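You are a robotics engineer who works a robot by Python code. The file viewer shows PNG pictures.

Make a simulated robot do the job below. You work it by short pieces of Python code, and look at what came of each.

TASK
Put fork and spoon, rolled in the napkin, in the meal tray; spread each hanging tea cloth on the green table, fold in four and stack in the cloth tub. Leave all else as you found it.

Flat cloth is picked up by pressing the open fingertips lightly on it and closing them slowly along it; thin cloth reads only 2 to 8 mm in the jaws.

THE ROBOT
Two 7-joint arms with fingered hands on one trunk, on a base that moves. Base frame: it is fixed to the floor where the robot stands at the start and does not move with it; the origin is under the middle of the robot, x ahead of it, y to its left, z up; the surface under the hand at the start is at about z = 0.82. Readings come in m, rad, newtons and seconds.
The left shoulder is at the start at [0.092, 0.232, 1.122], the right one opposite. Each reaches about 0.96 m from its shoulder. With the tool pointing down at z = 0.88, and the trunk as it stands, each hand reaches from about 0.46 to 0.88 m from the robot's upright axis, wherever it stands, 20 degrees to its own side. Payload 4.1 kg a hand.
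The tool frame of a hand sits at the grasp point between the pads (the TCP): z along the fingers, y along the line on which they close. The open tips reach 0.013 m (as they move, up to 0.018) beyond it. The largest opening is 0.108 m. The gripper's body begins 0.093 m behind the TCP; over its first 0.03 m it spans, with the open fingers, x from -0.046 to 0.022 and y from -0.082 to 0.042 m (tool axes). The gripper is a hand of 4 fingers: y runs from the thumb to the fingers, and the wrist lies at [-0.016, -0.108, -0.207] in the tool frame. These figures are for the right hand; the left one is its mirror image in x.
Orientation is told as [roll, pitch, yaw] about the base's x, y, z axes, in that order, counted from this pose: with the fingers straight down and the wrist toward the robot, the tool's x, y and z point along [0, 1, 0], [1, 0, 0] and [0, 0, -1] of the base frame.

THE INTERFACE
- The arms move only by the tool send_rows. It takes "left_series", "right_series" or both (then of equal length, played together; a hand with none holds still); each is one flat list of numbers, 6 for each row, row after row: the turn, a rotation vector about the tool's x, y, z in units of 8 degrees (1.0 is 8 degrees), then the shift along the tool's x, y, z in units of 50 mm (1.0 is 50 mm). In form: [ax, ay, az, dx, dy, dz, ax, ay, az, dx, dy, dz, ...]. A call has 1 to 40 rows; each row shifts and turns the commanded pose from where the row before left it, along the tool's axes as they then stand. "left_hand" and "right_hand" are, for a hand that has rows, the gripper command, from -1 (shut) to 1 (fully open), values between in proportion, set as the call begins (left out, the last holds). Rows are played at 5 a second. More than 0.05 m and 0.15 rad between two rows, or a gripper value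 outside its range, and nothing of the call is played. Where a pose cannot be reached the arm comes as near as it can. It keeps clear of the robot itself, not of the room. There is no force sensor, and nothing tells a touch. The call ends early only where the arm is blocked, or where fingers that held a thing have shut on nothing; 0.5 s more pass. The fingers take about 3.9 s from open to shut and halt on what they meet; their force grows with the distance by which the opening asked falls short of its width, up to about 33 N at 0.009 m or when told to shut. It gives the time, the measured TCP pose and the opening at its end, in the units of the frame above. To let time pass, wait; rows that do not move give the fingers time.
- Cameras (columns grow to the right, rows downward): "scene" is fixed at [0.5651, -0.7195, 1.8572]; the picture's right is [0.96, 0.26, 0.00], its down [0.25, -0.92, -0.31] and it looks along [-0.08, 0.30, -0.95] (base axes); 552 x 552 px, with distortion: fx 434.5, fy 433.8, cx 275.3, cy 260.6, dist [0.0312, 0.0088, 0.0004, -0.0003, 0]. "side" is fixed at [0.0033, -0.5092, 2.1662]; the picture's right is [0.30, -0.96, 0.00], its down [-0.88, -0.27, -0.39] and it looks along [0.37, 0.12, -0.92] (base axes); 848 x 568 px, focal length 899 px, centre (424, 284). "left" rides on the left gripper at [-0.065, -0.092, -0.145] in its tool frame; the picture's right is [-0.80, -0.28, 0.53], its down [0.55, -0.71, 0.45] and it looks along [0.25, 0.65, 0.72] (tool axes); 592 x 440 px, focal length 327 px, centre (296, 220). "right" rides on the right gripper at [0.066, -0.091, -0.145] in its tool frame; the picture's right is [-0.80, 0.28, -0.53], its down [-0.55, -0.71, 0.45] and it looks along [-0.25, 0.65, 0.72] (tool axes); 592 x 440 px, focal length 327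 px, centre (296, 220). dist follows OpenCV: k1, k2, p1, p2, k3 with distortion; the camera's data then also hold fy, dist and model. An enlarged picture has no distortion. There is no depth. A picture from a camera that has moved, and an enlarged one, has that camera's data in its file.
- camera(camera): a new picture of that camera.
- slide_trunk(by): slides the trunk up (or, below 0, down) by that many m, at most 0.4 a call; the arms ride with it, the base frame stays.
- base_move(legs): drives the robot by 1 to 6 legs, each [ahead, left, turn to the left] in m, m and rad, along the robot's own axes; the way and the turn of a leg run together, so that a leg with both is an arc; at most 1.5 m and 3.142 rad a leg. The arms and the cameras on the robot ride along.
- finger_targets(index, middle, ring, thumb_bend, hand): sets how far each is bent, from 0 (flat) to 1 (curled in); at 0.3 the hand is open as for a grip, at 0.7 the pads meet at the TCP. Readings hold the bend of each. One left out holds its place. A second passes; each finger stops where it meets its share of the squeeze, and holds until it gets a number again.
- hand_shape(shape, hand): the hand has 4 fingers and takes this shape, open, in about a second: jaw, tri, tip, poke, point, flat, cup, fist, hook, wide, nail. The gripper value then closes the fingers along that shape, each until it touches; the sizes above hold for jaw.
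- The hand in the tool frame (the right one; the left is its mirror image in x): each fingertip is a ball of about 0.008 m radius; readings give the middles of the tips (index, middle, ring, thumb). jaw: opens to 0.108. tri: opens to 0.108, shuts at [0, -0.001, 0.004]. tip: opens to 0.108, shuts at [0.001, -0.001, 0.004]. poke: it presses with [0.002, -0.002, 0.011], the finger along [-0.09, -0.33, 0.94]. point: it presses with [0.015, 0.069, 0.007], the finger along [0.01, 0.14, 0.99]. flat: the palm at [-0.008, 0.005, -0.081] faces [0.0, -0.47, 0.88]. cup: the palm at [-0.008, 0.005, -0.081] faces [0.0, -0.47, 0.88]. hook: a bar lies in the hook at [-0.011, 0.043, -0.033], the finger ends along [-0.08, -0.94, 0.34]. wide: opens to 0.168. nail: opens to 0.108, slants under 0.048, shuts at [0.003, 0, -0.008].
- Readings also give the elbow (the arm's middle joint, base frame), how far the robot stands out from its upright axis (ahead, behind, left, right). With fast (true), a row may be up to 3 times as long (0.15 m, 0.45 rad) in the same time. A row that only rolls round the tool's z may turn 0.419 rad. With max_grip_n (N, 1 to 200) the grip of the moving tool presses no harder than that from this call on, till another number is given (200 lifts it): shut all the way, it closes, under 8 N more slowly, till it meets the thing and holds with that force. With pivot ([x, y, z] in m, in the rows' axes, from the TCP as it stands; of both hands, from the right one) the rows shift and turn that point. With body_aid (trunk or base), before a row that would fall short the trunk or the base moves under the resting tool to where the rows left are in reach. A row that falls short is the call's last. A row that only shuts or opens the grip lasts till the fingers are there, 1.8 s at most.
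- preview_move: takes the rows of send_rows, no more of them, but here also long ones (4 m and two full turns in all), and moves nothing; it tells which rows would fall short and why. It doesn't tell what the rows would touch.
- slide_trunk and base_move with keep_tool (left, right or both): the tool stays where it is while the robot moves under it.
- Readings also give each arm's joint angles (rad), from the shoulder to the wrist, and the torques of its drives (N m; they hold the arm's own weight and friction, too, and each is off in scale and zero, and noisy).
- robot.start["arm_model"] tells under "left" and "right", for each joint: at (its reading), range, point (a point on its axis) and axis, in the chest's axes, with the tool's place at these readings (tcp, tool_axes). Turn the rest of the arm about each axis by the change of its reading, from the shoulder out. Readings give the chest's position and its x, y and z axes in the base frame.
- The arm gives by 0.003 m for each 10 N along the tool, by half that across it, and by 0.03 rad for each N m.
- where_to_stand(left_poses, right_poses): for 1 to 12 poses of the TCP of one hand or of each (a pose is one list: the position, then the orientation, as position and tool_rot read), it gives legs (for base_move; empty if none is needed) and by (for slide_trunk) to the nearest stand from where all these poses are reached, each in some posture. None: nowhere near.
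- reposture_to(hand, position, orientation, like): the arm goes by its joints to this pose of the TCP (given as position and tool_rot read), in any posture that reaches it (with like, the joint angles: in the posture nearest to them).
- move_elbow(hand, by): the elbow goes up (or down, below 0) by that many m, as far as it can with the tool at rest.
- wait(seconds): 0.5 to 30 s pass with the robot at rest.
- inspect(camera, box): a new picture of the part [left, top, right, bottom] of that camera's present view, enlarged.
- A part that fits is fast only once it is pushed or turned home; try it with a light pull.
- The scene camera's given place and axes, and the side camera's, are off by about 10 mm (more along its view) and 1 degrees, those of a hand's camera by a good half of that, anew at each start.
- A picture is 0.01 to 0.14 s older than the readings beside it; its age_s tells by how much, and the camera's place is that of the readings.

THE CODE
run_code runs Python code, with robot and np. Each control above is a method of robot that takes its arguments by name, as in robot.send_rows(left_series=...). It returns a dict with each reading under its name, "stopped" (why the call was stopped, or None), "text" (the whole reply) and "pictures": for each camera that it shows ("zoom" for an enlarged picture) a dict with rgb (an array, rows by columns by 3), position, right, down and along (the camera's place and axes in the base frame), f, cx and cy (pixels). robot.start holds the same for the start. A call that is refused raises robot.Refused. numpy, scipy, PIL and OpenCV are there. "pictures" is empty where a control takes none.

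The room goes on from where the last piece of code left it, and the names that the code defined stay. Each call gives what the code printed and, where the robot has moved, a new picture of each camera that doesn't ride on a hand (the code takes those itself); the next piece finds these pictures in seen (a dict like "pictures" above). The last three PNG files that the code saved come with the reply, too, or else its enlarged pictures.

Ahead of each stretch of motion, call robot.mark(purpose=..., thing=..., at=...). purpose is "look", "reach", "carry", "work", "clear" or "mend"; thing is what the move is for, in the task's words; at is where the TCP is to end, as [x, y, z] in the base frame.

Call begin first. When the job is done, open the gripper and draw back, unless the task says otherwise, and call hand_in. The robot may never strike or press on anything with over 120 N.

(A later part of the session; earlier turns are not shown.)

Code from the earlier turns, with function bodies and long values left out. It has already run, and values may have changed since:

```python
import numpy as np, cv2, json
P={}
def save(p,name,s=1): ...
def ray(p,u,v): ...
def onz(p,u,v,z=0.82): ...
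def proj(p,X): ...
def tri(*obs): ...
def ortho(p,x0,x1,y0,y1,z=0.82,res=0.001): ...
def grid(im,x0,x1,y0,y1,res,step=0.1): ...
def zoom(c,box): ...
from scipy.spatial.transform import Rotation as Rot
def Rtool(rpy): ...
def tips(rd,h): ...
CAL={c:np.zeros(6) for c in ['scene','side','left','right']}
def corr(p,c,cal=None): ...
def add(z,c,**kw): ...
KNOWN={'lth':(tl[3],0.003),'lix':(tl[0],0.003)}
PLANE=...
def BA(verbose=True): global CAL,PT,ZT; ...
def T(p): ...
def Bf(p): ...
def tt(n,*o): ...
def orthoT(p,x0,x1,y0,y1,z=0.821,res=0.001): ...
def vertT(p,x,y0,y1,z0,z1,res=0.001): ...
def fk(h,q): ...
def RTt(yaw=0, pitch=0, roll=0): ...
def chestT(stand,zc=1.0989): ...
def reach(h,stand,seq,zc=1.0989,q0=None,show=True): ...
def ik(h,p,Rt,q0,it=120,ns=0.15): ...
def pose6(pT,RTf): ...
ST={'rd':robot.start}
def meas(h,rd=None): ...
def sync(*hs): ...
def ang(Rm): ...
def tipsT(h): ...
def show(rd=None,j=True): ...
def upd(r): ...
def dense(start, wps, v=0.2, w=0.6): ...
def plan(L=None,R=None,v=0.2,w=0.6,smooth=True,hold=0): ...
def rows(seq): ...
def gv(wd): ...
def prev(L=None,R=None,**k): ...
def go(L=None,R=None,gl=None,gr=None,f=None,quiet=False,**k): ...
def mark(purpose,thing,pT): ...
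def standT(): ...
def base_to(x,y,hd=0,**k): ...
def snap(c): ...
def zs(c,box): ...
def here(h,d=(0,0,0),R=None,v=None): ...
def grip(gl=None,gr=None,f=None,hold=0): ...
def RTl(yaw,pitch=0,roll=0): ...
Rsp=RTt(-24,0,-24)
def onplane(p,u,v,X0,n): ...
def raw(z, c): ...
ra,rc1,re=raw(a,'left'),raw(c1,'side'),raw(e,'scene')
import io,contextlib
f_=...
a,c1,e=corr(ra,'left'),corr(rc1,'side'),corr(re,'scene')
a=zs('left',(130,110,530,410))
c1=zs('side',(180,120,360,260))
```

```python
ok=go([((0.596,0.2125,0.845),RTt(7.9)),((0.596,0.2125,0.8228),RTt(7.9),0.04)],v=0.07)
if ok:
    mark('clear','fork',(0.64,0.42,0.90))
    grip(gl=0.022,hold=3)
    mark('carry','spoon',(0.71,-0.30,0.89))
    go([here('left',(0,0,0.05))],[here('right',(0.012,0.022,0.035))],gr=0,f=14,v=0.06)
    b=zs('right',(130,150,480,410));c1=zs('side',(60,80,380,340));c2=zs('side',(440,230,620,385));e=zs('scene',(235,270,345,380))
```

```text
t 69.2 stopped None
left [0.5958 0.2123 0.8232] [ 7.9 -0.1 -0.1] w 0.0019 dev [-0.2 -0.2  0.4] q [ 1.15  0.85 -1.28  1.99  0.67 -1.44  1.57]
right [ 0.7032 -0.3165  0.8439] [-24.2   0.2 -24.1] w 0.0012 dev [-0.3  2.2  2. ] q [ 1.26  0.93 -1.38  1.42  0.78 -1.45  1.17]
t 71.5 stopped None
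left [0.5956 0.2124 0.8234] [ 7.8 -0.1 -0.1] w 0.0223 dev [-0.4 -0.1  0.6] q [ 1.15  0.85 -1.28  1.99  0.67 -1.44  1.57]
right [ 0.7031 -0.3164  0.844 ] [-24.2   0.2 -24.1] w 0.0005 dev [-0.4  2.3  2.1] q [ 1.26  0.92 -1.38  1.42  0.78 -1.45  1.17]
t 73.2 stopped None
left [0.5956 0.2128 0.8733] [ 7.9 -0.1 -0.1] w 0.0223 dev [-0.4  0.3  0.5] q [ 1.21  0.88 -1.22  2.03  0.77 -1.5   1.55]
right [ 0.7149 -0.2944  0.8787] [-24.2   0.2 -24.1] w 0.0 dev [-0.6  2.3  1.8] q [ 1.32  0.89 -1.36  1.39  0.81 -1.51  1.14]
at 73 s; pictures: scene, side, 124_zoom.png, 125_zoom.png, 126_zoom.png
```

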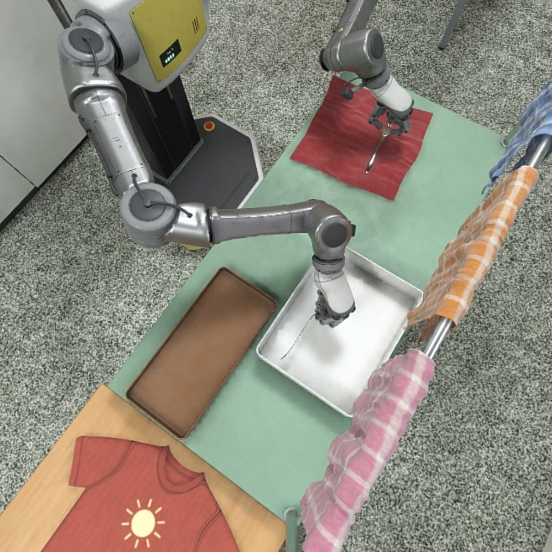

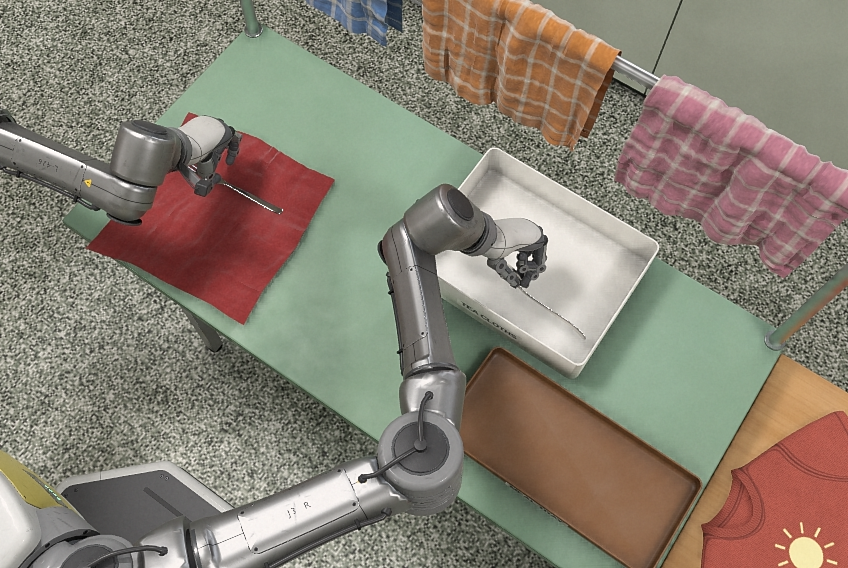

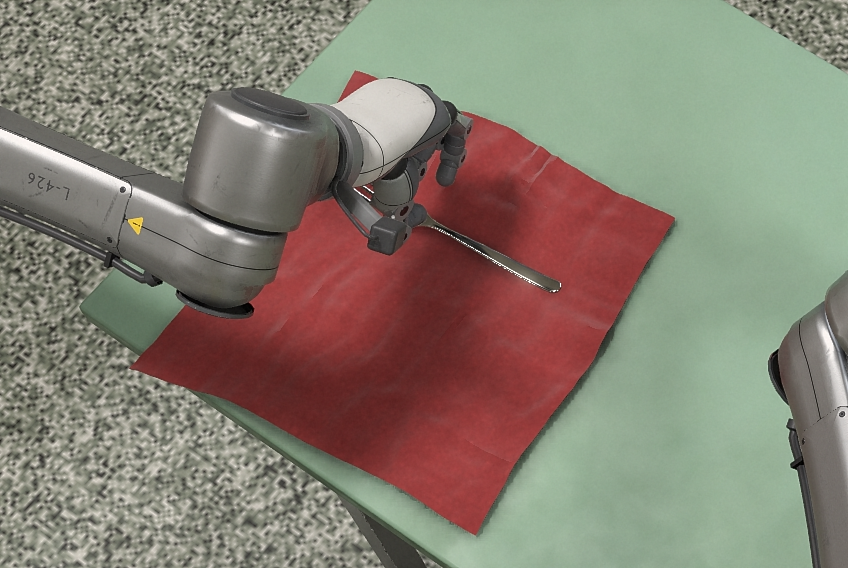

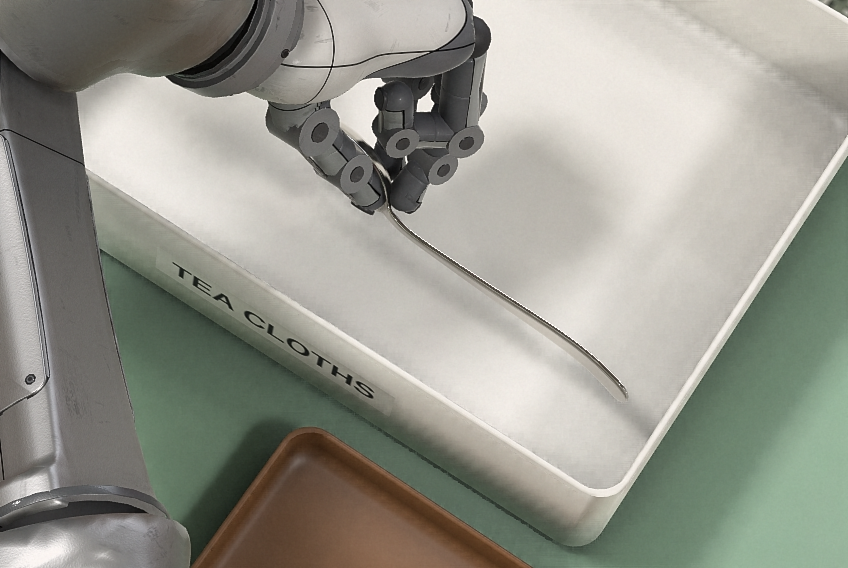

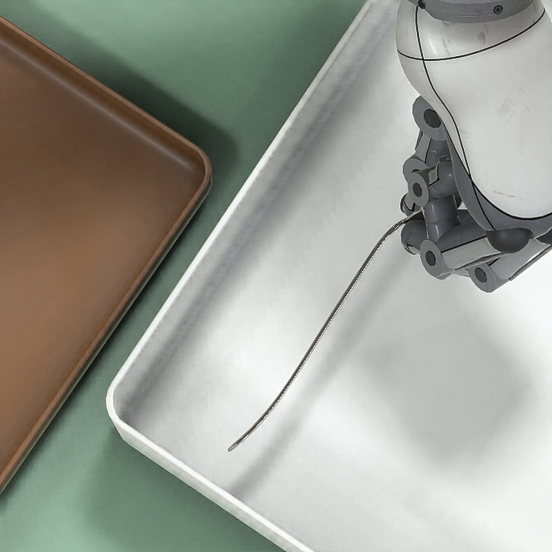

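```python
save(b,'b.png',1.5)
se=tt('end',(c2,627,396),(e,228,449))
pR,RR_=meas('right');print('end in tool',RR_.T@(se-pR))
print(ST['rd']['right_fingertips'])
print('fork end',T(onz(c1,561,288,0.825)),'neck',T(onz(c1,432,223,0.832)))
for uv in [(674,217),(475,535),(131,368),(356,70)]:print(T(onz(c1,*uv,0.823)))
```

```text
end [ 0.6913 -0.4281  0.8692] [0.0002, 0.0002]
end in tool [-0.1162  0.033   0.0626]
[[0.0098, 0.0042, 0.0039], [-0.0091, -0.0007, 0.0037], [-0.0271, -0.0047, -0.0702], [0.0011, -0.0123, 0.0028]]
fork end [0.6095 0.1079 0.825 ] neck [0.5941 0.2222 0.832 ]
[0.7103 0.0753 0.823 ]
[0.4146 0.0336 0.823 ]
[0.3695 0.3324 0.823 ]
[0.6706 0.3683 0.823 ]
at 73 s; pictures: b.png
```

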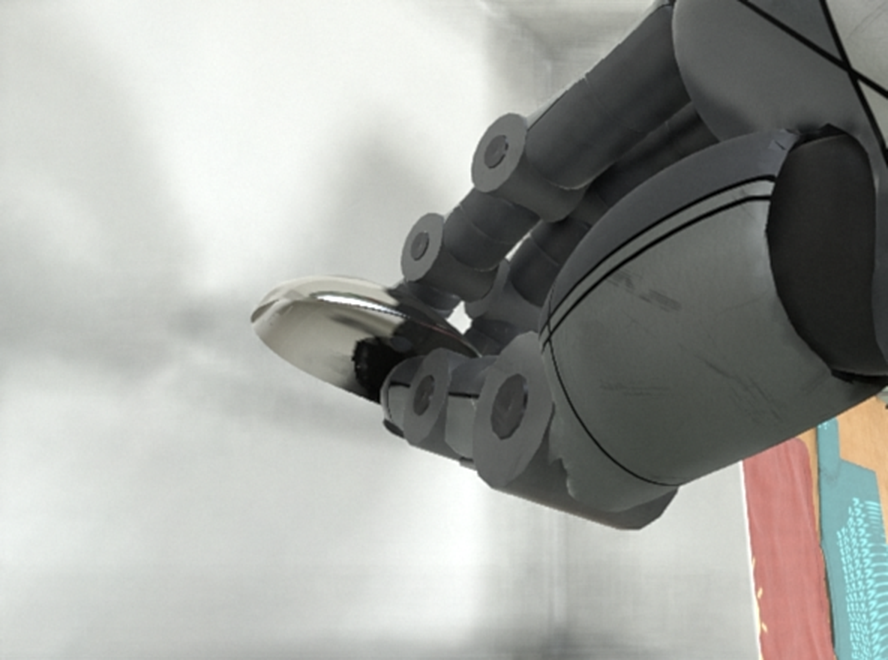

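```python
o,d=ray(b,252/1.5,318/1.5);o=T(o);d=T(d)
ss=np.linspace(0.1,0.3,400);c_=o+ss[:,None]*d;dist=np.linalg.norm(c_-se,axis=1)
for i in np.where(np.diff(np.sign(dist-0.189)))[0]: print('tip cand',RR_.T@(c_[i]-pR))
print(dist.min())
i=np.where(np.diff(np.sign(dist-0.189)))[0]
```

```text
tip cand [ 0.044  -0.026  -0.0187]
0.1421920554152959
at 73 s; pictures: none, as the robot has not moved
```

```python
tipT_=RR_.T@(c_[i[0]]-pR);endT_=RR_.T@(se-pR)
ax=(tipT_-endT_)/np.linalg.norm(tipT_-endT_)
rv=RR_.T@T(ray(e,330,320)[1]);nn=np.cross(ax,rv);nn/=np.linalg.norm(nn)
if nn[1]>0:nn=-nn
print(ax,nn)
ey=np.array([-0.134,0.991,0]);ex=np.array([0.991,0.134,0]);ez=np.array([0,0,1.])
def spoonpose(lean,tilt=0):
    A=ey*np.cos(np.radians(tilt))+ez*np.sin(np.radians(tilt));up=np.cross(ex,A)
    N=-ex*np.cos(np.radians(lean))+up*np.sin(np.radians(lean))
    Rw=np.stack([A,N,np.cross(A,N)],1)@np.stack([ax,nn,np.cross(ax,nn)],1).T
    bowl=np.array([0.6095,0.108,0.849])+ey*0.157-ex*0.002
    return bowl-Rw@(tipT_-ax*0.03),Rw
for lean,tilt in [(30,0),(30,6),(20,6),(40,6)]:
    Pp,Rp=spoonpose(lean,tilt);print(lean,tilt,Pp,ang(Rp),'wrist',Pp+Rp@[-0.016,-0.108,-0.207],'cam',Pp+Rp@[0.066,-0.091,-0.145])
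    reach('right',standT(),[((0.70,-0.2,0.94),Rsp),((0.62,0.05,0.93),Rp),(Pp,Rp)],q0=ST['rd']['right_joint angles'])
```

```text
[ 0.8474 -0.312  -0.4297] [-0.3189 -0.946   0.0582]
30 0 [0.5998 0.2415 0.8478] [  3.4 -27.9 -31.8] wrist [0.5945 0.3509 1.0547] cam [0.5785 0.3866 0.9581]
right [ 0.7  -0.2   0.94] err 0.000 [ 1.47  0.78 -1.4   1.42  0.92 -1.65  1.22] elbow [ 0.36 -0.31  1.14]
right [0.62 0.05 0.93] err 0.000 [ 1.71  0.28 -1.54  1.1   1.4  -1.79  1.01] elbow [ 0.39 -0.1   1.16]
right [0.5998 0.2415 0.8478] err 0.038 [ 1.73 -0.36 -1.74  0.3   1.56 -1.65  0.86] elbow [0.29 0.1  1.09]
30 6 [0.5997 0.2417 0.8454] [  3.6 -28.4 -25.8] wrist [0.5975 0.3291 1.0625] cam [0.5801 0.3746 0.9704]
right [ 0.7  -0.2   0.94] err 0.000 [ 1.47  0.78 -1.4   1.42  0.92 -1.65  1.22] elbow [ 0.36 -0.31  1.14]
right [0.62 0.05 0.93] err 0.000 [ 1.69  0.33 -1.49  1.15  1.43 -1.74  1.02] elbow [ 0.39 -0.12  1.17]
right [0.5997 0.2417 0.8454] err 0.028 [ 1.73 -0.27 -1.68  0.43  1.57 -1.6   0.92] elbow [0.31 0.08 1.1 ]
20 6 [0.5998 0.2416 0.8472] [ -2.1 -17.4 -24.6] wrist [0.5618 0.3242 1.0628] cam [0.5612 0.3721 0.9702]
right [ 0.7  -0.2   0.94] err 0.000 [ 1.47  0.78 -1.4   1.42  0.92 -1.65  1.22] elbow [ 0.36 -0.31  1.14]
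right [0.62 0.05 0.93] err 0.000 [ 1.69  0.42 -1.51  1.36  1.32 -1.69  1.23] elbow [ 0.39 -0.15  1.17]
right [0.5998 0.2416 0.8472] err 0.002 [ 1.74 -0.33 -1.78  0.36  1.56 -1.52  0.99] elbow [0.3  0.1  1.09]
40 6 [0.5994 0.2419 0.8437] [  9.5 -39.4 -26. ] wrist [0.6325 0.3345 1.056 ] cam [0.5987 0.3775 0.9673]
right [ 0.7  -0.2   0.94] err 0.000 [ 1.47  0.78 -1.4   1.42  0.92 -1.65  1.22] elbow [ 0.36 -0.31  1.14]
right [0.62 0.05 0.93] err 0.000 [ 1.68  0.2  -1.46  0.85  1.47 -1.83  0.78] elbow [ 0.39 -0.08  1.15]
right [0.5994 0.2419 0.8437] err 0.053 [ 1.71 -0.24 -1.59  0.45  1.57 -1.69  0.83] elbow [0.32 0.07 1.1 ]
at 73 s; pictures: none, as the robot has not moved
```

```python
Pp,Rp=spoonpose(30,5)
st=(-0.07,0.21,8)
reach('right',st,[((0.62,0.1,0.93),Rp),(Pp,Rp)],q0=ST['rd']['right_joint angles'])
mark('carry','spoon',Pp)
Rz8=Rot.from_euler('z',-8,degrees=True).as_matrix()
ok=go([((0.60,0.25,0.91),RTt(0)),((0.60,0.34,0.92),RTt(-15))],[((0.712,-0.275,0.935),Rsp,0.1),((0.68,-0.16,0.935),Rz8@Rp)],v=0.13,w=0.45)
if ok:
    r=base_to(*st)
    show()
    b=zs('right',(130,150,480,410))
```

```text
right [0.62 0.1  0.93] err 0.000 [ 1.61  0.77 -1.5   1.56  1.42 -1.76  1.13] elbow [ 0.42 -0.09  1.18]
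right [0.5997 0.2417 0.8458] err 0.000 [ 1.61  0.41 -1.61  1.32  1.45 -1.67  1.26] elbow [0.43 0.04 1.14]
t 76.2 stopped None
left [0.5996 0.34   0.9204] [-14.9   0.   -0.1] w 0.0223 dev [-0.4 -0.   0.4] q [ 1.15  1.25 -1.1   2.04  1.07 -1.08  0.91]
right [ 0.6791 -0.1577  0.9352] [ -4.8 -27.9 -27.1] w 0.0 dev [-0.9  2.3  0.2] q [ 1.51  0.62 -1.3   1.14  1.19 -1.81  0.82]
stand [-0.0702  0.2135  8.0295] None
t 78.2 stopped None
left [0.5626 0.5663 0.9203] [-6.8 -0.  -0.1] w 0.0223 dev [0. 0. 0.] q [ 1.15  1.25 -1.1   2.04  1.07 -1.08  0.91]
right [0.7115 0.0846 0.9357] [  3.2 -27.8 -27.1] w 0.0 dev [0. 0. 0.] q [ 1.51  0.62 -1.3   1.14  1.19 -1.81  0.81]
at 78 s; pictures: scene, side, 130_zoom.png
```

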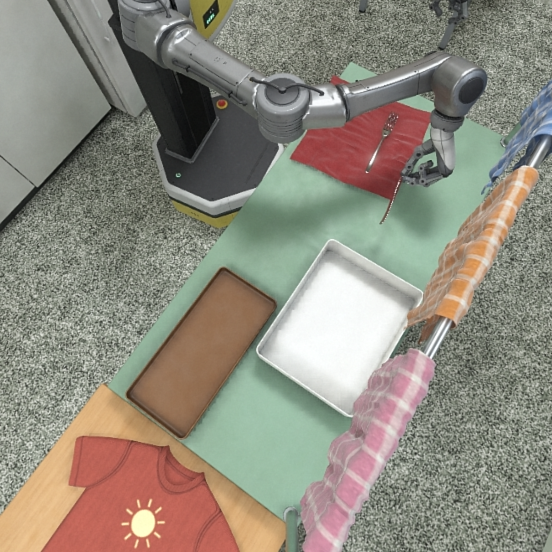

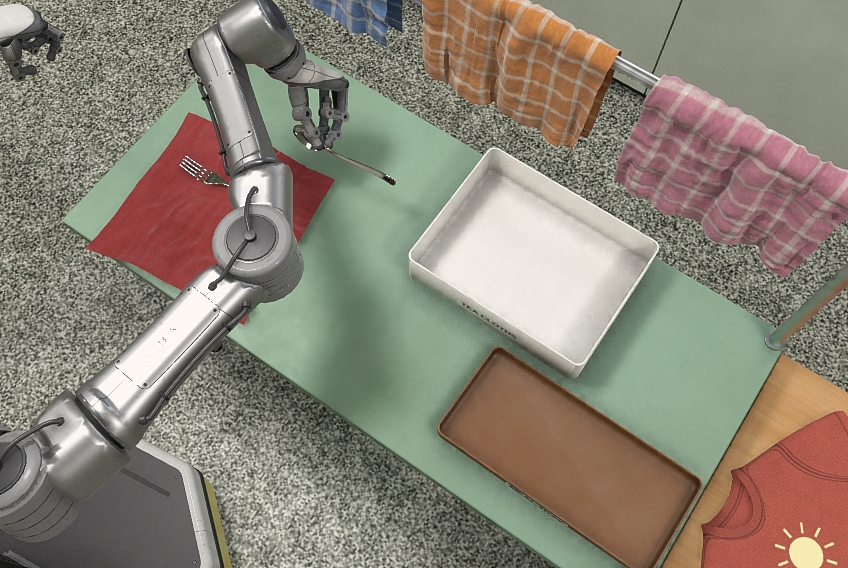

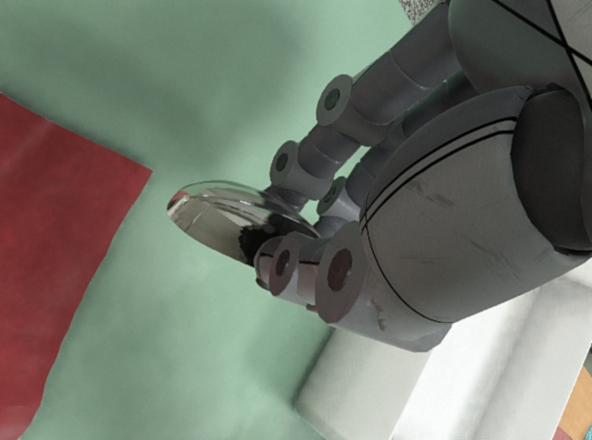

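```python
Sn,Dn=snap('scene'),snap('side')
se=tt('end',(Sn,381,223),(Dn,395,184));pR,RR_=meas('right');print(RR_.T@(se-pR))
ok=go(R=[(Pp+[0.005,-0.02,0.06],Rp),(Pp+[0,0,0.02],Rp,0.08)],v=0.13)
b=zs('right',(130,150,480,410));e=zs('scene',(335,90,435,190));c1=zs('side',(150,110,330,250))
```

```text
end [ 0.717  -0.0497  0.9273] [0.0013, 0.0013]
[-0.1159  0.0303  0.0616]
t 80.8 stopped None
left [0.5625 0.5665 0.9202] [-6.8 -0.  -0.1] w 0.0223 dev [-0.1  0.2 -0.1] q [ 1.15  1.25 -1.1   2.04  1.06 -1.08  0.91]
right [0.5992 0.2418 0.8663] [  3.6 -28.3 -26.6] w 0.001 dev [-0.5  0.1  0.5] q [ 1.61  0.45 -1.53  1.4   1.43 -1.74  1.29]
at 81 s; pictures: scene, side, 135_zoom.png, 136_zoom.png, 137_zoom.png
```

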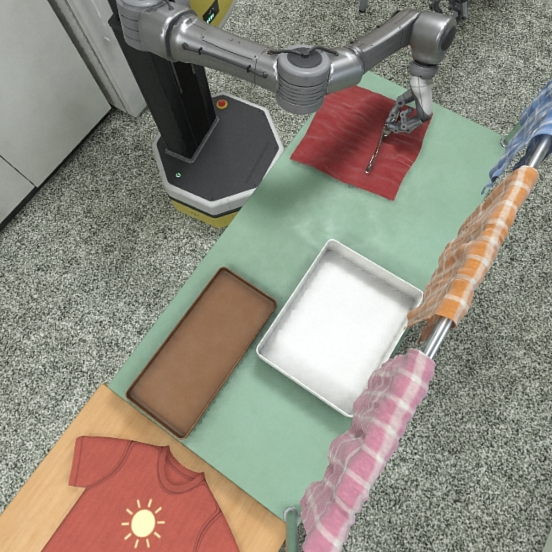

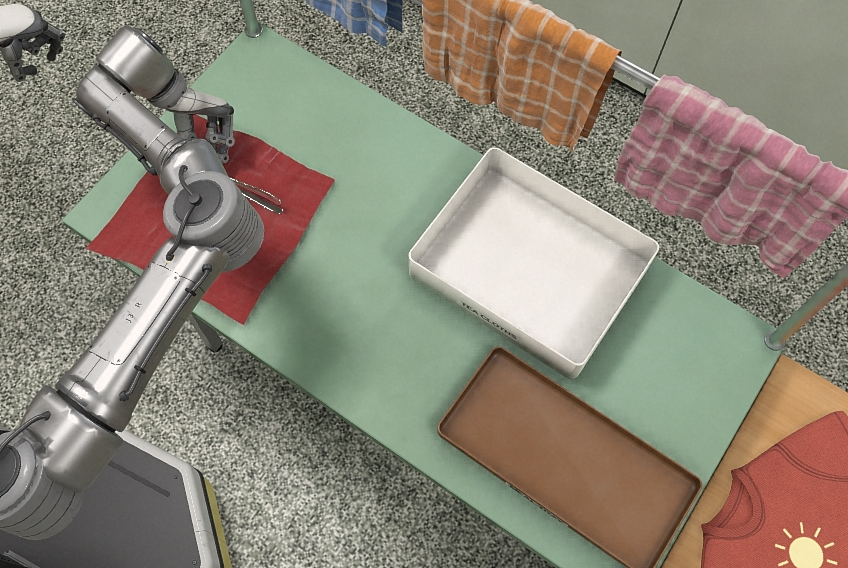

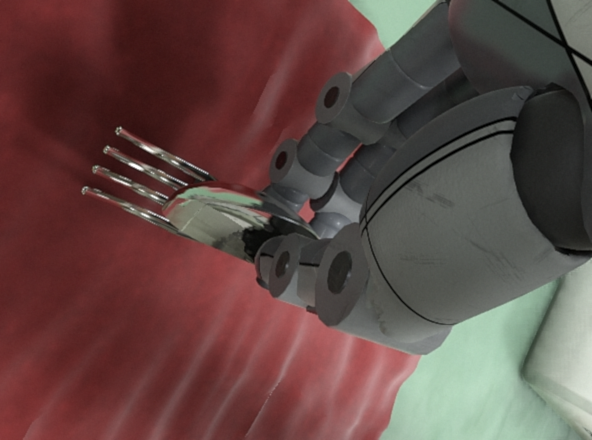

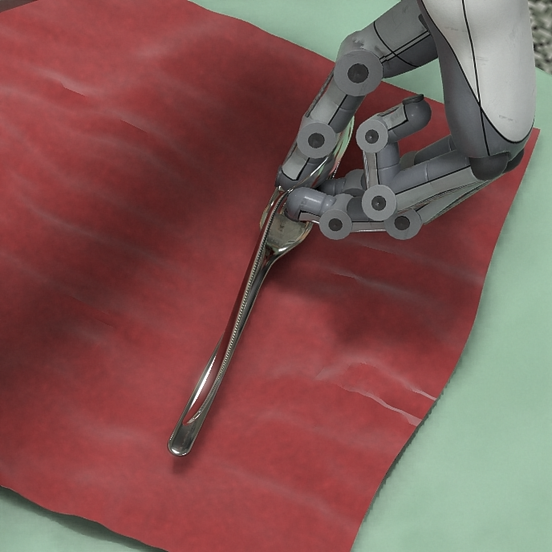

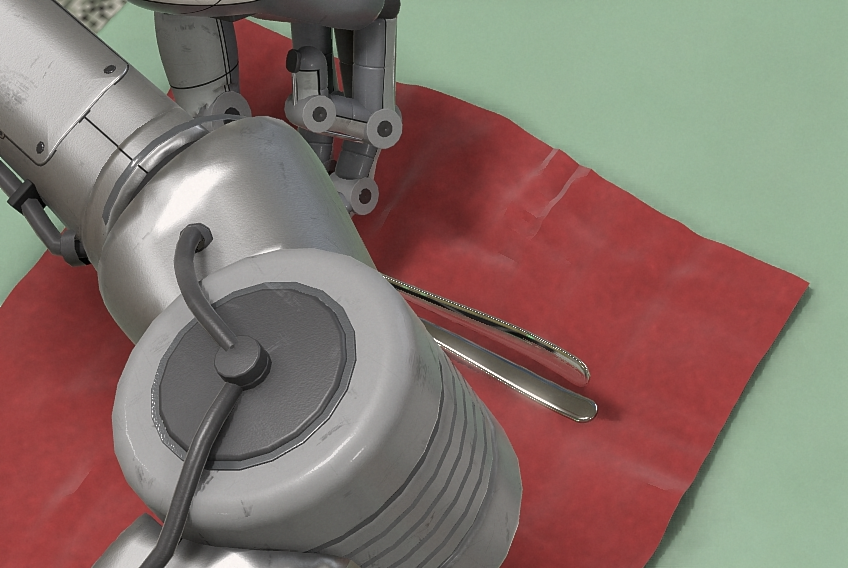

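```python
ok=go(R=[(Pp+[-0.002,0,0.001],Rp)],v=0.05,quiet=True)
mark('clear','spoon',Pp+[0.01,0,0.05])
go(R=[here('right',(0.003,0,0.003))],gr=0.04,v=0.002,quiet=True)
b=zs('right',(130,150,480,410));e=zs('scene',(335,90,435,190));show()
```

```text
t 85.6 stopped None
left [0.5628 0.5668 0.92  ] [-6.8 -0.  -0.2] w 0.0223 dev [ 0.2  0.5 -0.3] q [ 1.15  1.24 -1.1   2.04  1.06 -1.08  0.91]
right [0.6    0.2422 0.8491] [  3.5 -28.3 -26.6] w 0.0422 dev [-0.7  0.5 -0.7] q [ 1.58  0.44 -1.54  1.39  1.4  -1.73  1.3 ]
at 86 s; pictures: scene, side, 141_zoom.png, 142_zoom.png
```

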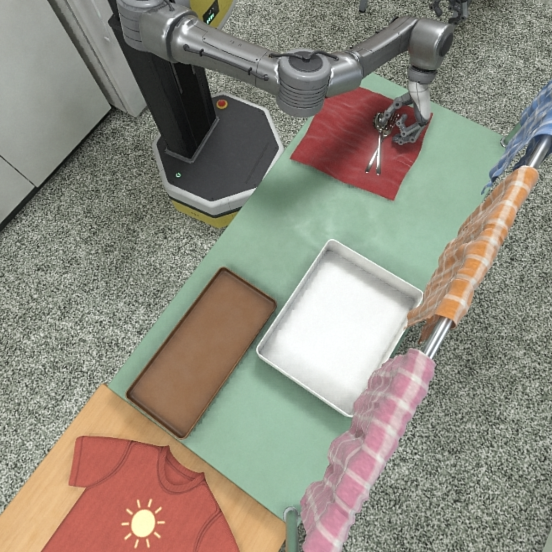

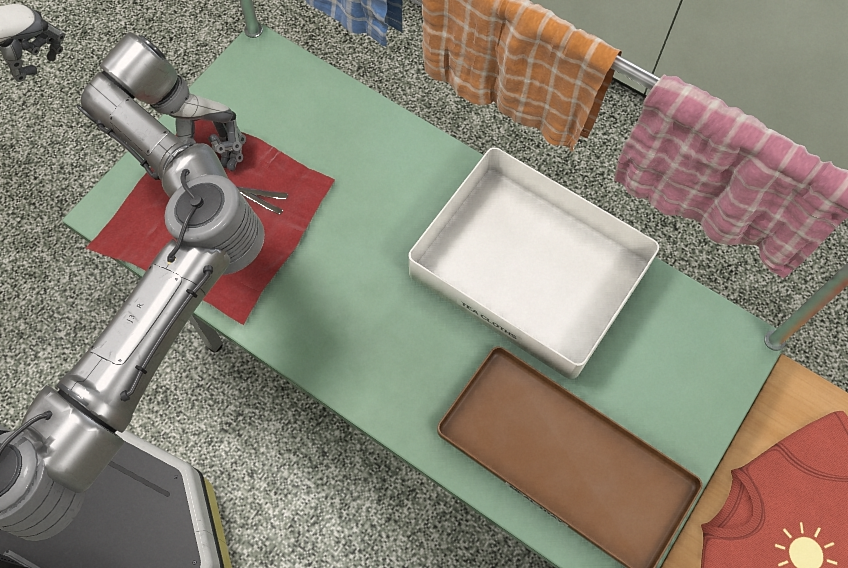

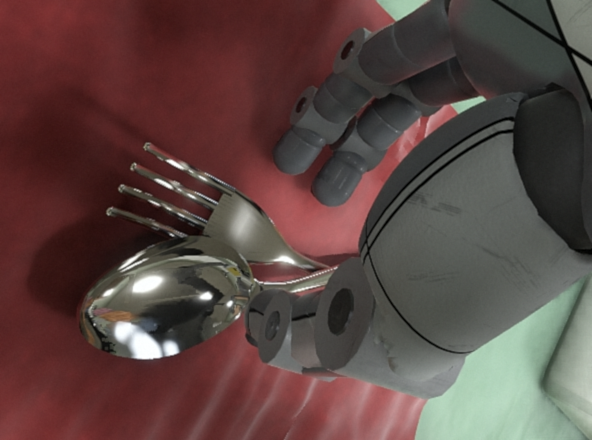

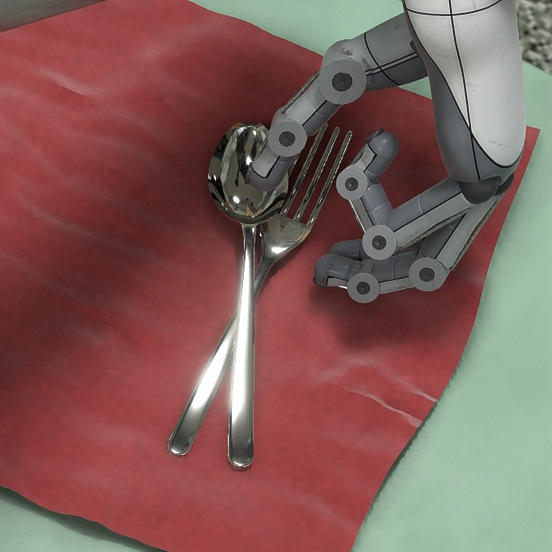

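```python
for nm,uv,z in [('bowl near',(208,175),0.833),('bowl far',(288,172),0.836),('bowl tip',(249,123),0.833),('neck',(249,226),0.837),('spoon end',(241,470),0.826),('fork far',(322,200),0.827),('fork far2',(310,230),0.828),('tine',(351,133),0.84),('fork end',(177,455),0.825)]:
    print(nm,T(onz(e,*uv,z)))
for nm,uv,z in [('bowl near',(190,345),0.833),('bowl tip',(82,325),0.833),('fork far',(215,178),0.826),('fork far2',(260,208),0.828)]:print(nm,T(onz(b,*uv,z)))
print(tipsT('right'))
```

```text
bowl near [0.5451 0.2484 0.833 ]
bowl far [0.578 0.269 0.836]
bowl tip [0.547  0.2861 0.833 ]
neck [0.5774 0.2306 0.837 ]
spoon end [0.6397 0.1172 0.826 ]
fork far [0.5986 0.2705 0.827 ]
fork far2 [0.6022 0.2512 0.828 ]
tine [0.5937 0.3027 0.84  ]
fork end [0.6099 0.1082 0.825 ]
bowl near [0.5529 0.2391 0.833 ]
bowl tip [0.5453 0.2792 0.833 ]
fork far [0.6014 0.2643 0.826 ]
fork far2 [0.603  0.2414 0.828 ]
[[0.6235 0.245  0.8291]
 [0.6228 0.2279 0.8391]
 [0.6216 0.2448 0.9121]
 [0.5731 0.2437 0.8601]]
at 86 s; pictures: none, as the robot has not moved
```

```python
mark('work','fork and spoon',(0.579,0.262,0.8365))
Rw=[((0.592,0.25,0.875),RTt(7,-16,-15)),((0.579,0.262,0.868),RTt(12))]
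prev(R=Rw)
ok=go(R=Rw,gr=0.092,v=0.06,w=0.4,quiet=True)
ok=ok and go(R=[((0.579,0.262,0.8368),RTt(12))],v=0.06,quiet=True)
ok=ok and grip(gr=0.042,f=8,hold=8)
b=zs('right',(130,150,480,410));e=zs('scene',(335,90,435,190))
```

```text
6 rows: every row is in reach
right fingertips at the last pose, as now bent (base frame): [[0.662, 0.073, 0.864], [0.657, 0.053, 0.864], [0.621, 0.04, 0.928], [0.604, 0.067, 0.865]]
t 92.1 stopped None
left [0.5626 0.5666 0.9201] [-6.8 -0.  -0.1] w 0.0223 dev [ 0.   0.2 -0.2] q [ 1.15  1.24 -1.1   2.04  1.06 -1.08  0.91]
right [0.578  0.2624 0.8366] [12.  -0.1 -0.3] w 0.042 dev [-1.   0.4 -0.2] q [ 1.39  0.77 -1.52  2.01  0.74 -1.3   1.65]
at 92 s; pictures: scene, side, 148_zoom.png, 149_zoom.png
```

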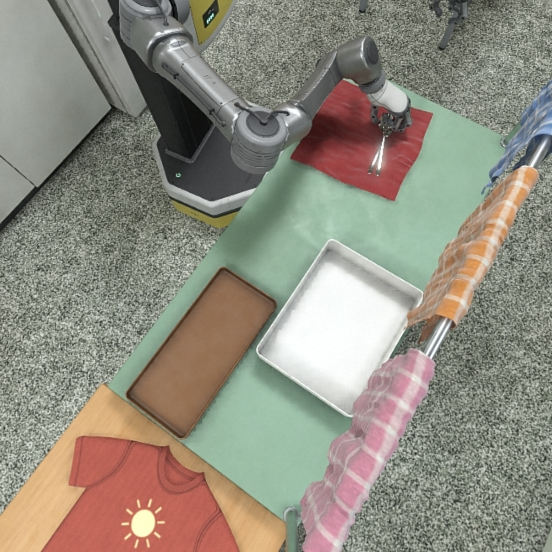

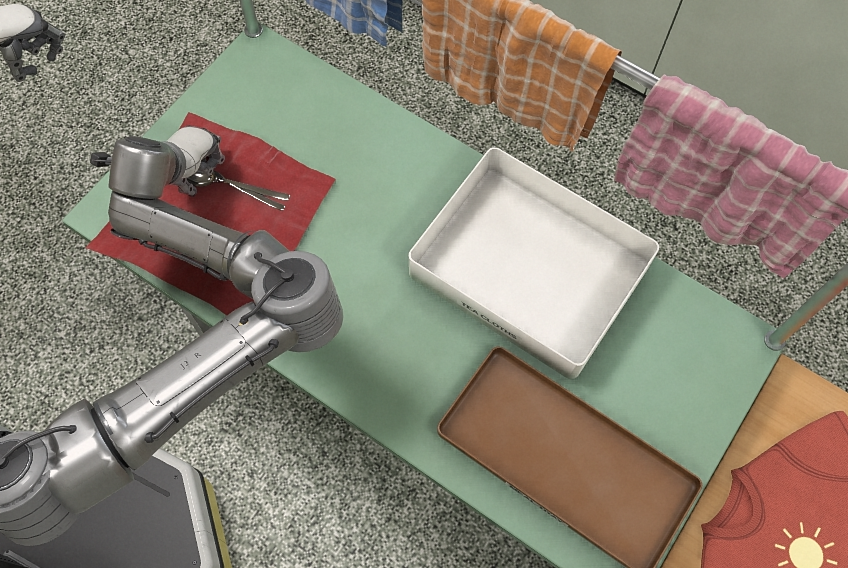

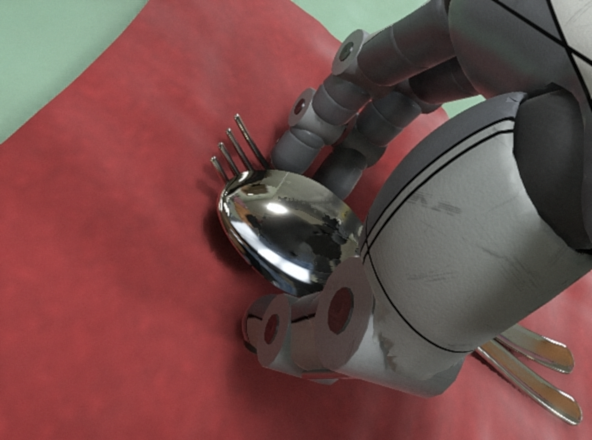

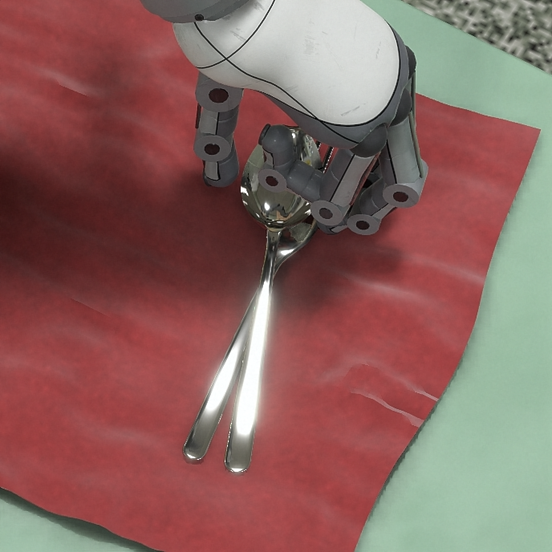

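```python
mark('reach','napkin',(0.680,0.0995,0.833))
ok=go(R=[here('right',(0,0,0.004),v=0.008),here('right',(0,0,0.045),v=0.07)],gr=0.06,quiet=True,smooth=False)
upd(robot.hand_shape(shape='tri',hand='left'))
Lw=[((0.61,0.45,0.90),RTt(0)),((0.6476,0.337,0.86),RTt(8))];Rw=[((0.63,0.17,0.885),RTt(9)),((0.680,0.0995,0.86),RTt(8))]
go(Lw,Rw,gl=0.034,gr=0.034,v=0.09)
a=zs('left',(130,110,530,410));b=zs('right',(80,110,480,410));e=zs('scene',(280,70,440,230))
```

```text
t 98.9 stopped None
left [0.6475 0.337  0.8601] [7.8 0.  0.2] w 0.0334 dev [-0.1  0.   0.1] q [ 1.29  0.59 -1.25  1.7   0.75 -1.41  1.4 ]
right [0.6793 0.0994 0.8589] [ 7.9 -0.   0. ] w 0.0329 dev [-0.7 -0.1 -1.1] q [ 1.34  1.06 -1.47  1.87  0.87 -1.06  1.35]
at 99 s; pictures: scene, side, 154_zoom.png, 155_zoom.png, 156_zoom.png
```

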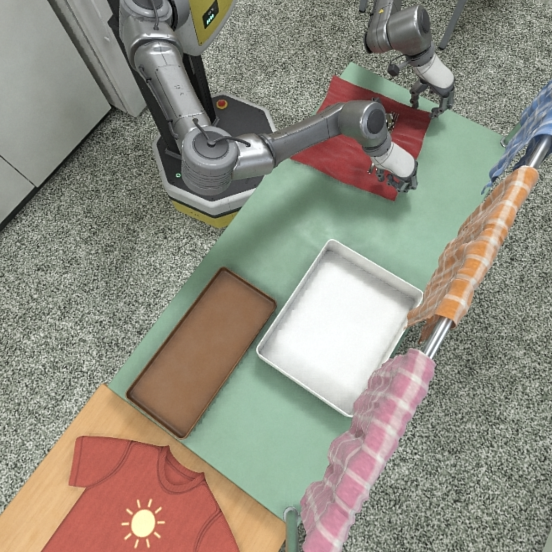

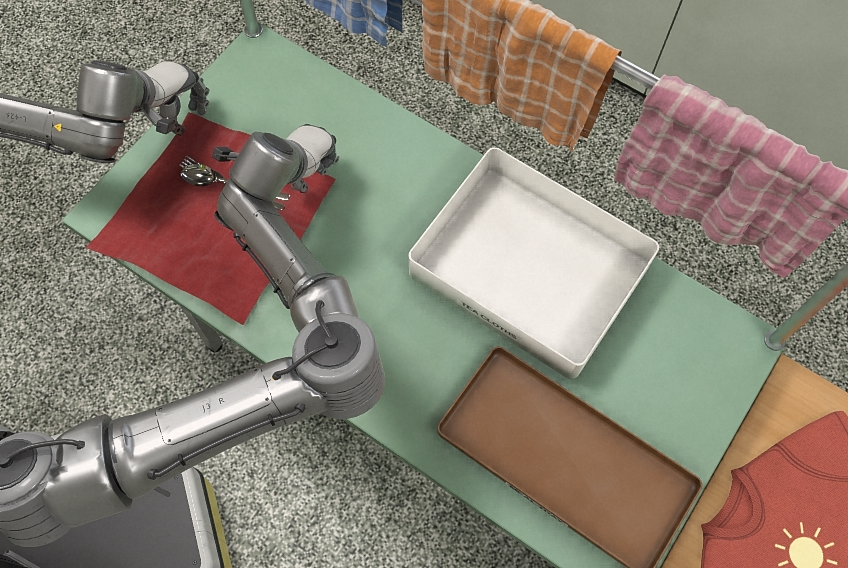

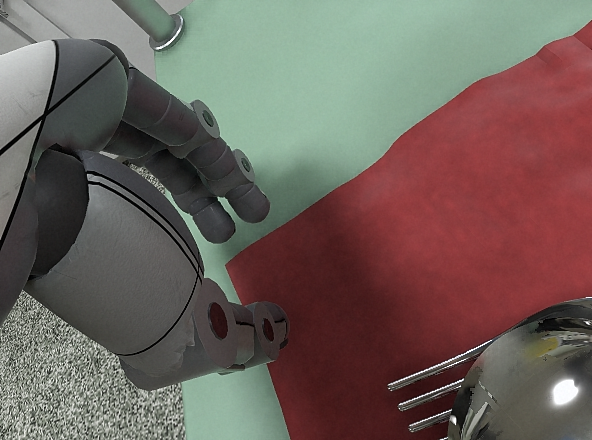

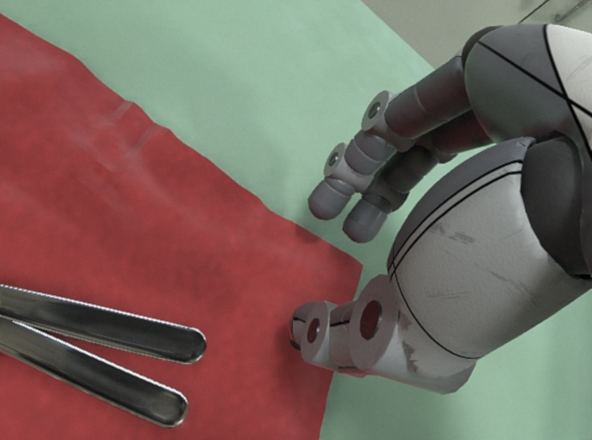

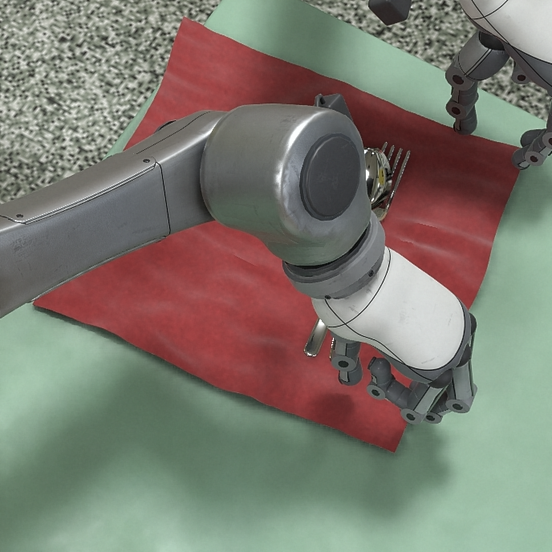

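```python
def intool(h,X): p,Rm=meas(h);return Rm.T@(np.array(X)-p)
for uv in [(225,265),(290,222),(380,160)]:print('L',intool('left',T(onz(a,*uv,0.823))))
for uv in [(363,266),(320,237),(268,210)]:print('R',intool('right',T(onz(b,*uv,0.823))))
mark('work','napkin',(0.680,0.0995,0.832))
Rn=RTt(8,-1)
go([((0.6466,0.337,0.832),Rn)],[((0.679,0.0995,0.8325),Rn)],v=0.05)
go([here('left',-ex*0.014)],[here('right',-ex*0.014)],gl=0,gr=0,f=15,v=0.011,hold=3)
for h in('left','right'):print(ST['rd'][h+'_fingertips'])
a=zs('left',(180,160,480,380));b=zs('right',(130,160,430,380));c1=zs('side',(240,120,380,230))
```

```text
L [0.0274 0.0265 0.0372]
L [-0.0125  0.028   0.0371]
L [-0.0634  0.031   0.0368]
R [-0.0341  0.0299  0.0359]
R [-0.0076  0.0306  0.0359]
R [0.021  0.0278 0.0359]
t 100.0 stopped None
left [0.6468 0.3363 0.8337] [ 7.8 -0.7  0. ] w 0.0336 dev [ 0.2 -0.7  1.7] q [ 1.26  0.58 -1.28  1.67  0.74 -1.37  1.41]
right [0.6784 0.0996 0.8339] [ 7.9 -0.8  0.2] w 0.0329 dev [-0.6  0.1  1.4] q [ 1.31  1.04 -1.5   1.84  0.85 -1.03  1.36]
t 102.5 stopped None
left [0.6328 0.3348 0.833 ] [ 7.8 -0.9  0.1] w 0.0 dev [ 0.1 -0.4  1. ] q [ 1.25  0.59 -1.28  1.72  0.73 -1.4   1.43]
right [0.6647 0.0979 0.8345] [ 7.9 -0.9  0.3] w 0.0 dev [-0.5  0.3  2. ] q [ 1.3   1.06 -1.49  1.89  0.83 -1.05  1.38]
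[[-0.0087, 0.0026, 0.0044], [0.0126, -0.0051, 0.0013], [0.027, -0.008, -0.0635], [-0.0024, -0.0042, 0.0044]]
[[0.0099, 0.0073, 0.0052], [-0.0115, 0.0035, 0.0036], [-0.027, -0.0069, -0.0623], [0.0011, -0.0051, 0.005]]
at 103 s; pictures: scene, side, 160_zoom.png, 161_zoom.png, 162_zoom.png
```

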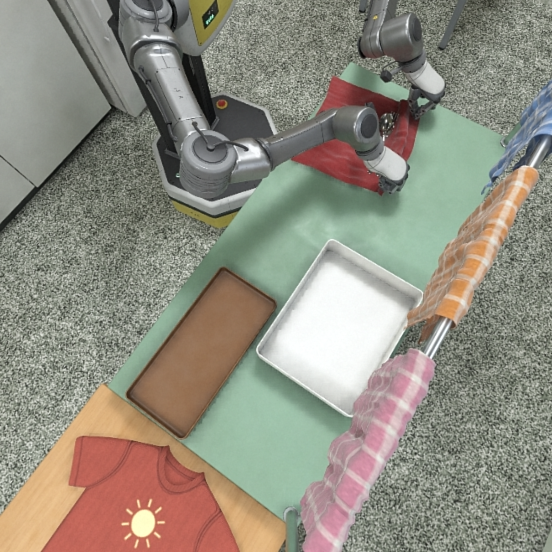

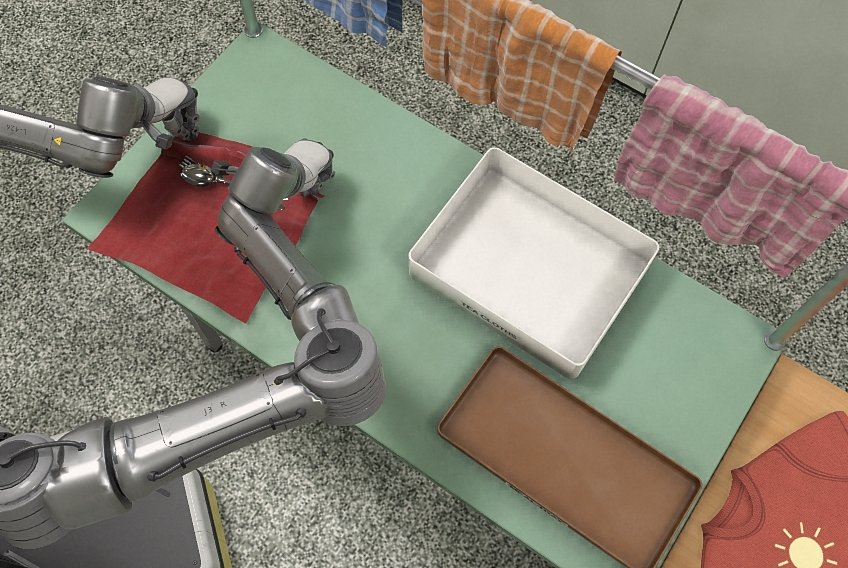

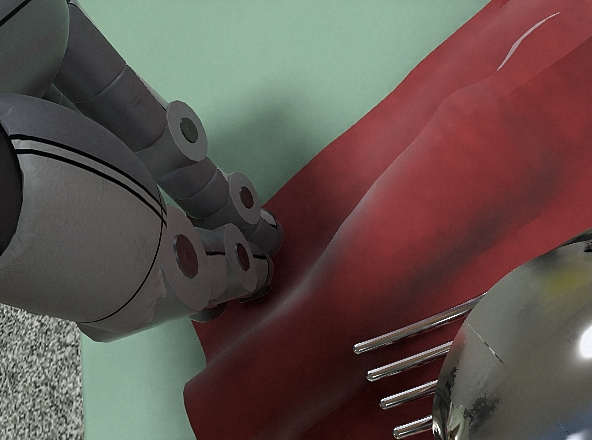

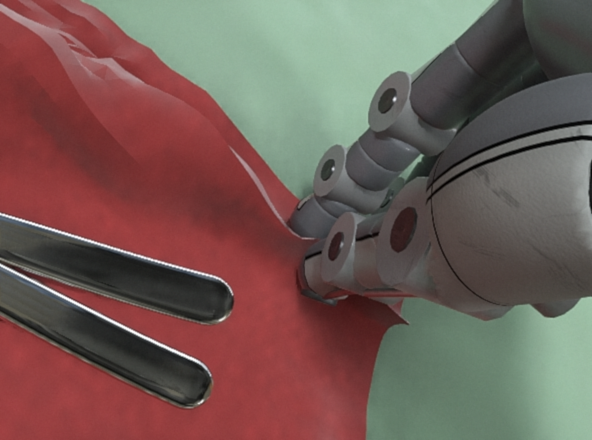

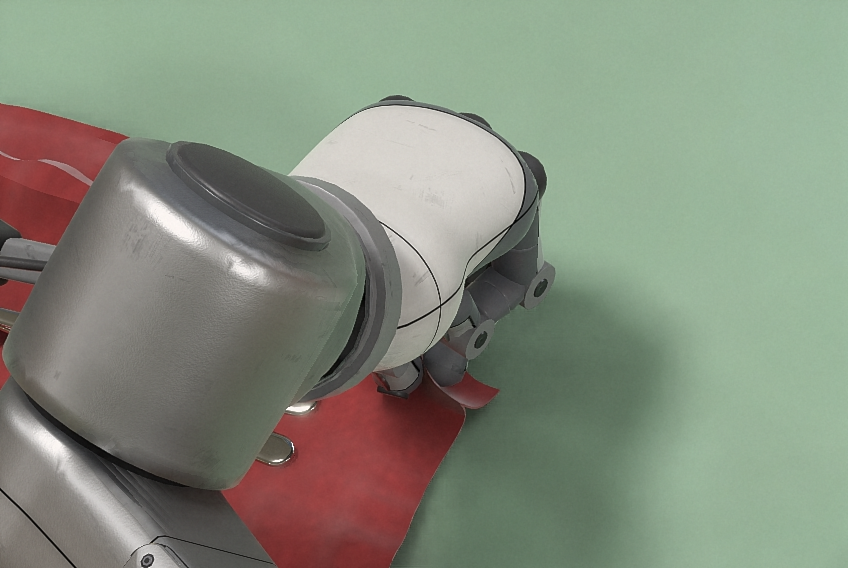

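```python
mark('mend','napkin',(0.6466,0.337,0.832))
go([here('left',ex*0.012)],gl=0.036,v=0.009,hold=1,quiet=True)
go([here('left',(0,0,-0.0007),RTt(8,2.5))],hold=1)
print(tipsT('left'))
a=zs('left',(180,160,480,380))
```

```text
t 105.6 stopped None
left [0.6444 0.3364 0.8337] [7.8 2.3 0.1] w 0.0365 dev [-0.3 -0.3  2.4] q [ 1.24  0.59 -1.29  1.71  0.66 -1.37  1.44]
right [0.6647 0.0978 0.8345] [ 7.9 -0.9  0.3] w 0.0 dev [-0.4  0.2  2. ] q [ 1.3   1.06 -1.49  1.89  0.83 -1.05  1.38]
[[0.6702 0.3299 0.8303]
 [0.6687 0.3496 0.8307]
 [0.6303 0.3622 0.8928]
 [0.618  0.3352 0.8298]]
at 106 s; pictures: scene, side, 166_zoom.png
```

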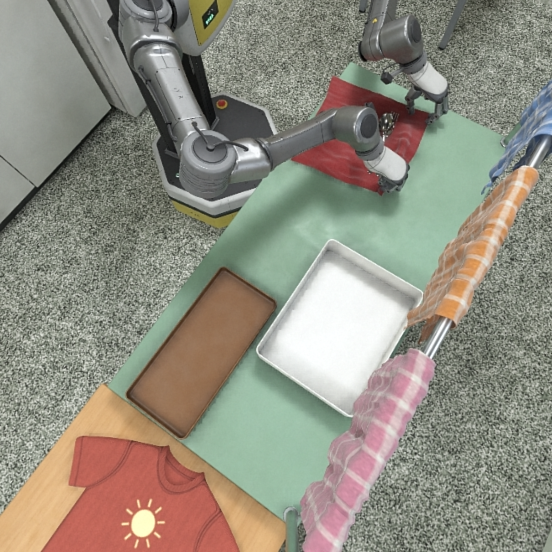

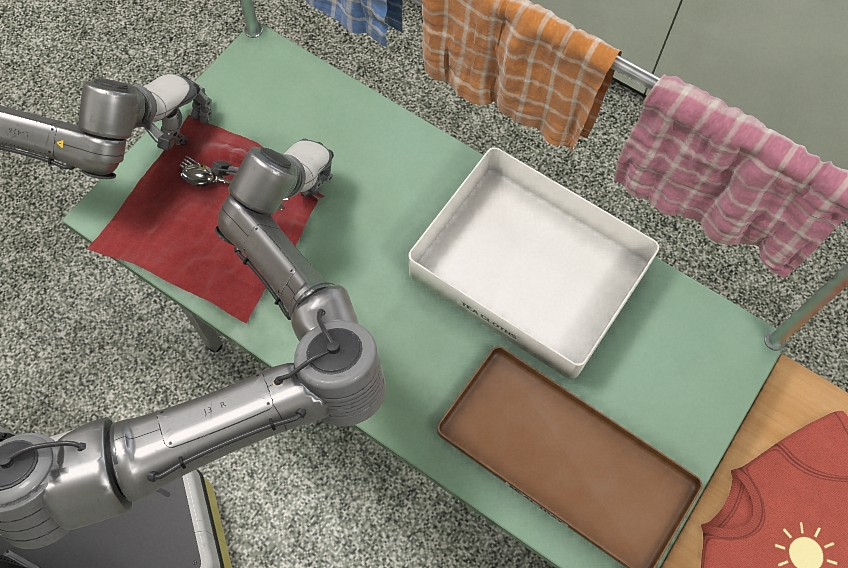

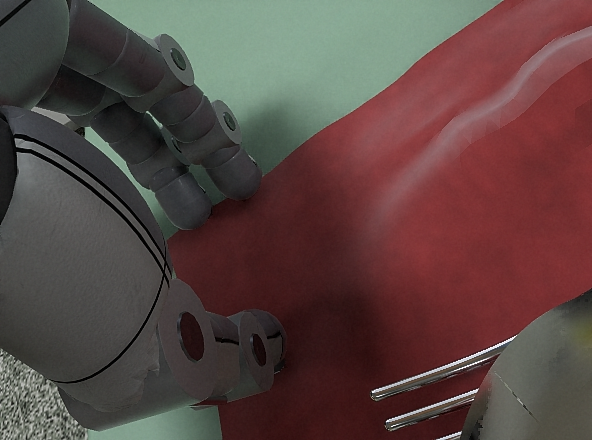

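```python
go([here('left',-ex*0.014)],gl=0,f=15,v=0.010,hold=3)
print(ST['rd']['left_fingertips'])
a=zs('left',(180,160,480,380));e=zs('scene',(370,70,462,162))
```

```text
t 108.3 stopped None
left [0.6308 0.3347 0.8327] [7.8 2.4 0. ] w 0.0 dev [ 0.1 -0.1  1.4] q [ 1.23  0.6  -1.28  1.76  0.65 -1.4   1.46]
right [0.6648 0.0979 0.8345] [ 7.9 -0.9  0.3] w 0.0 dev [-0.4  0.3  2. ] q [ 1.3   1.06 -1.49  1.89  0.83 -1.05  1.38]
[[-0.0112, 0.003, 0.0049], [0.011, -0.0085, 0.0004], [0.0273, -0.0069, -0.0642], [-0.0019, -0.0021, 0.0022]]
at 109 s; pictures: scene, side, 169_zoom.png, 170_zoom.png
```

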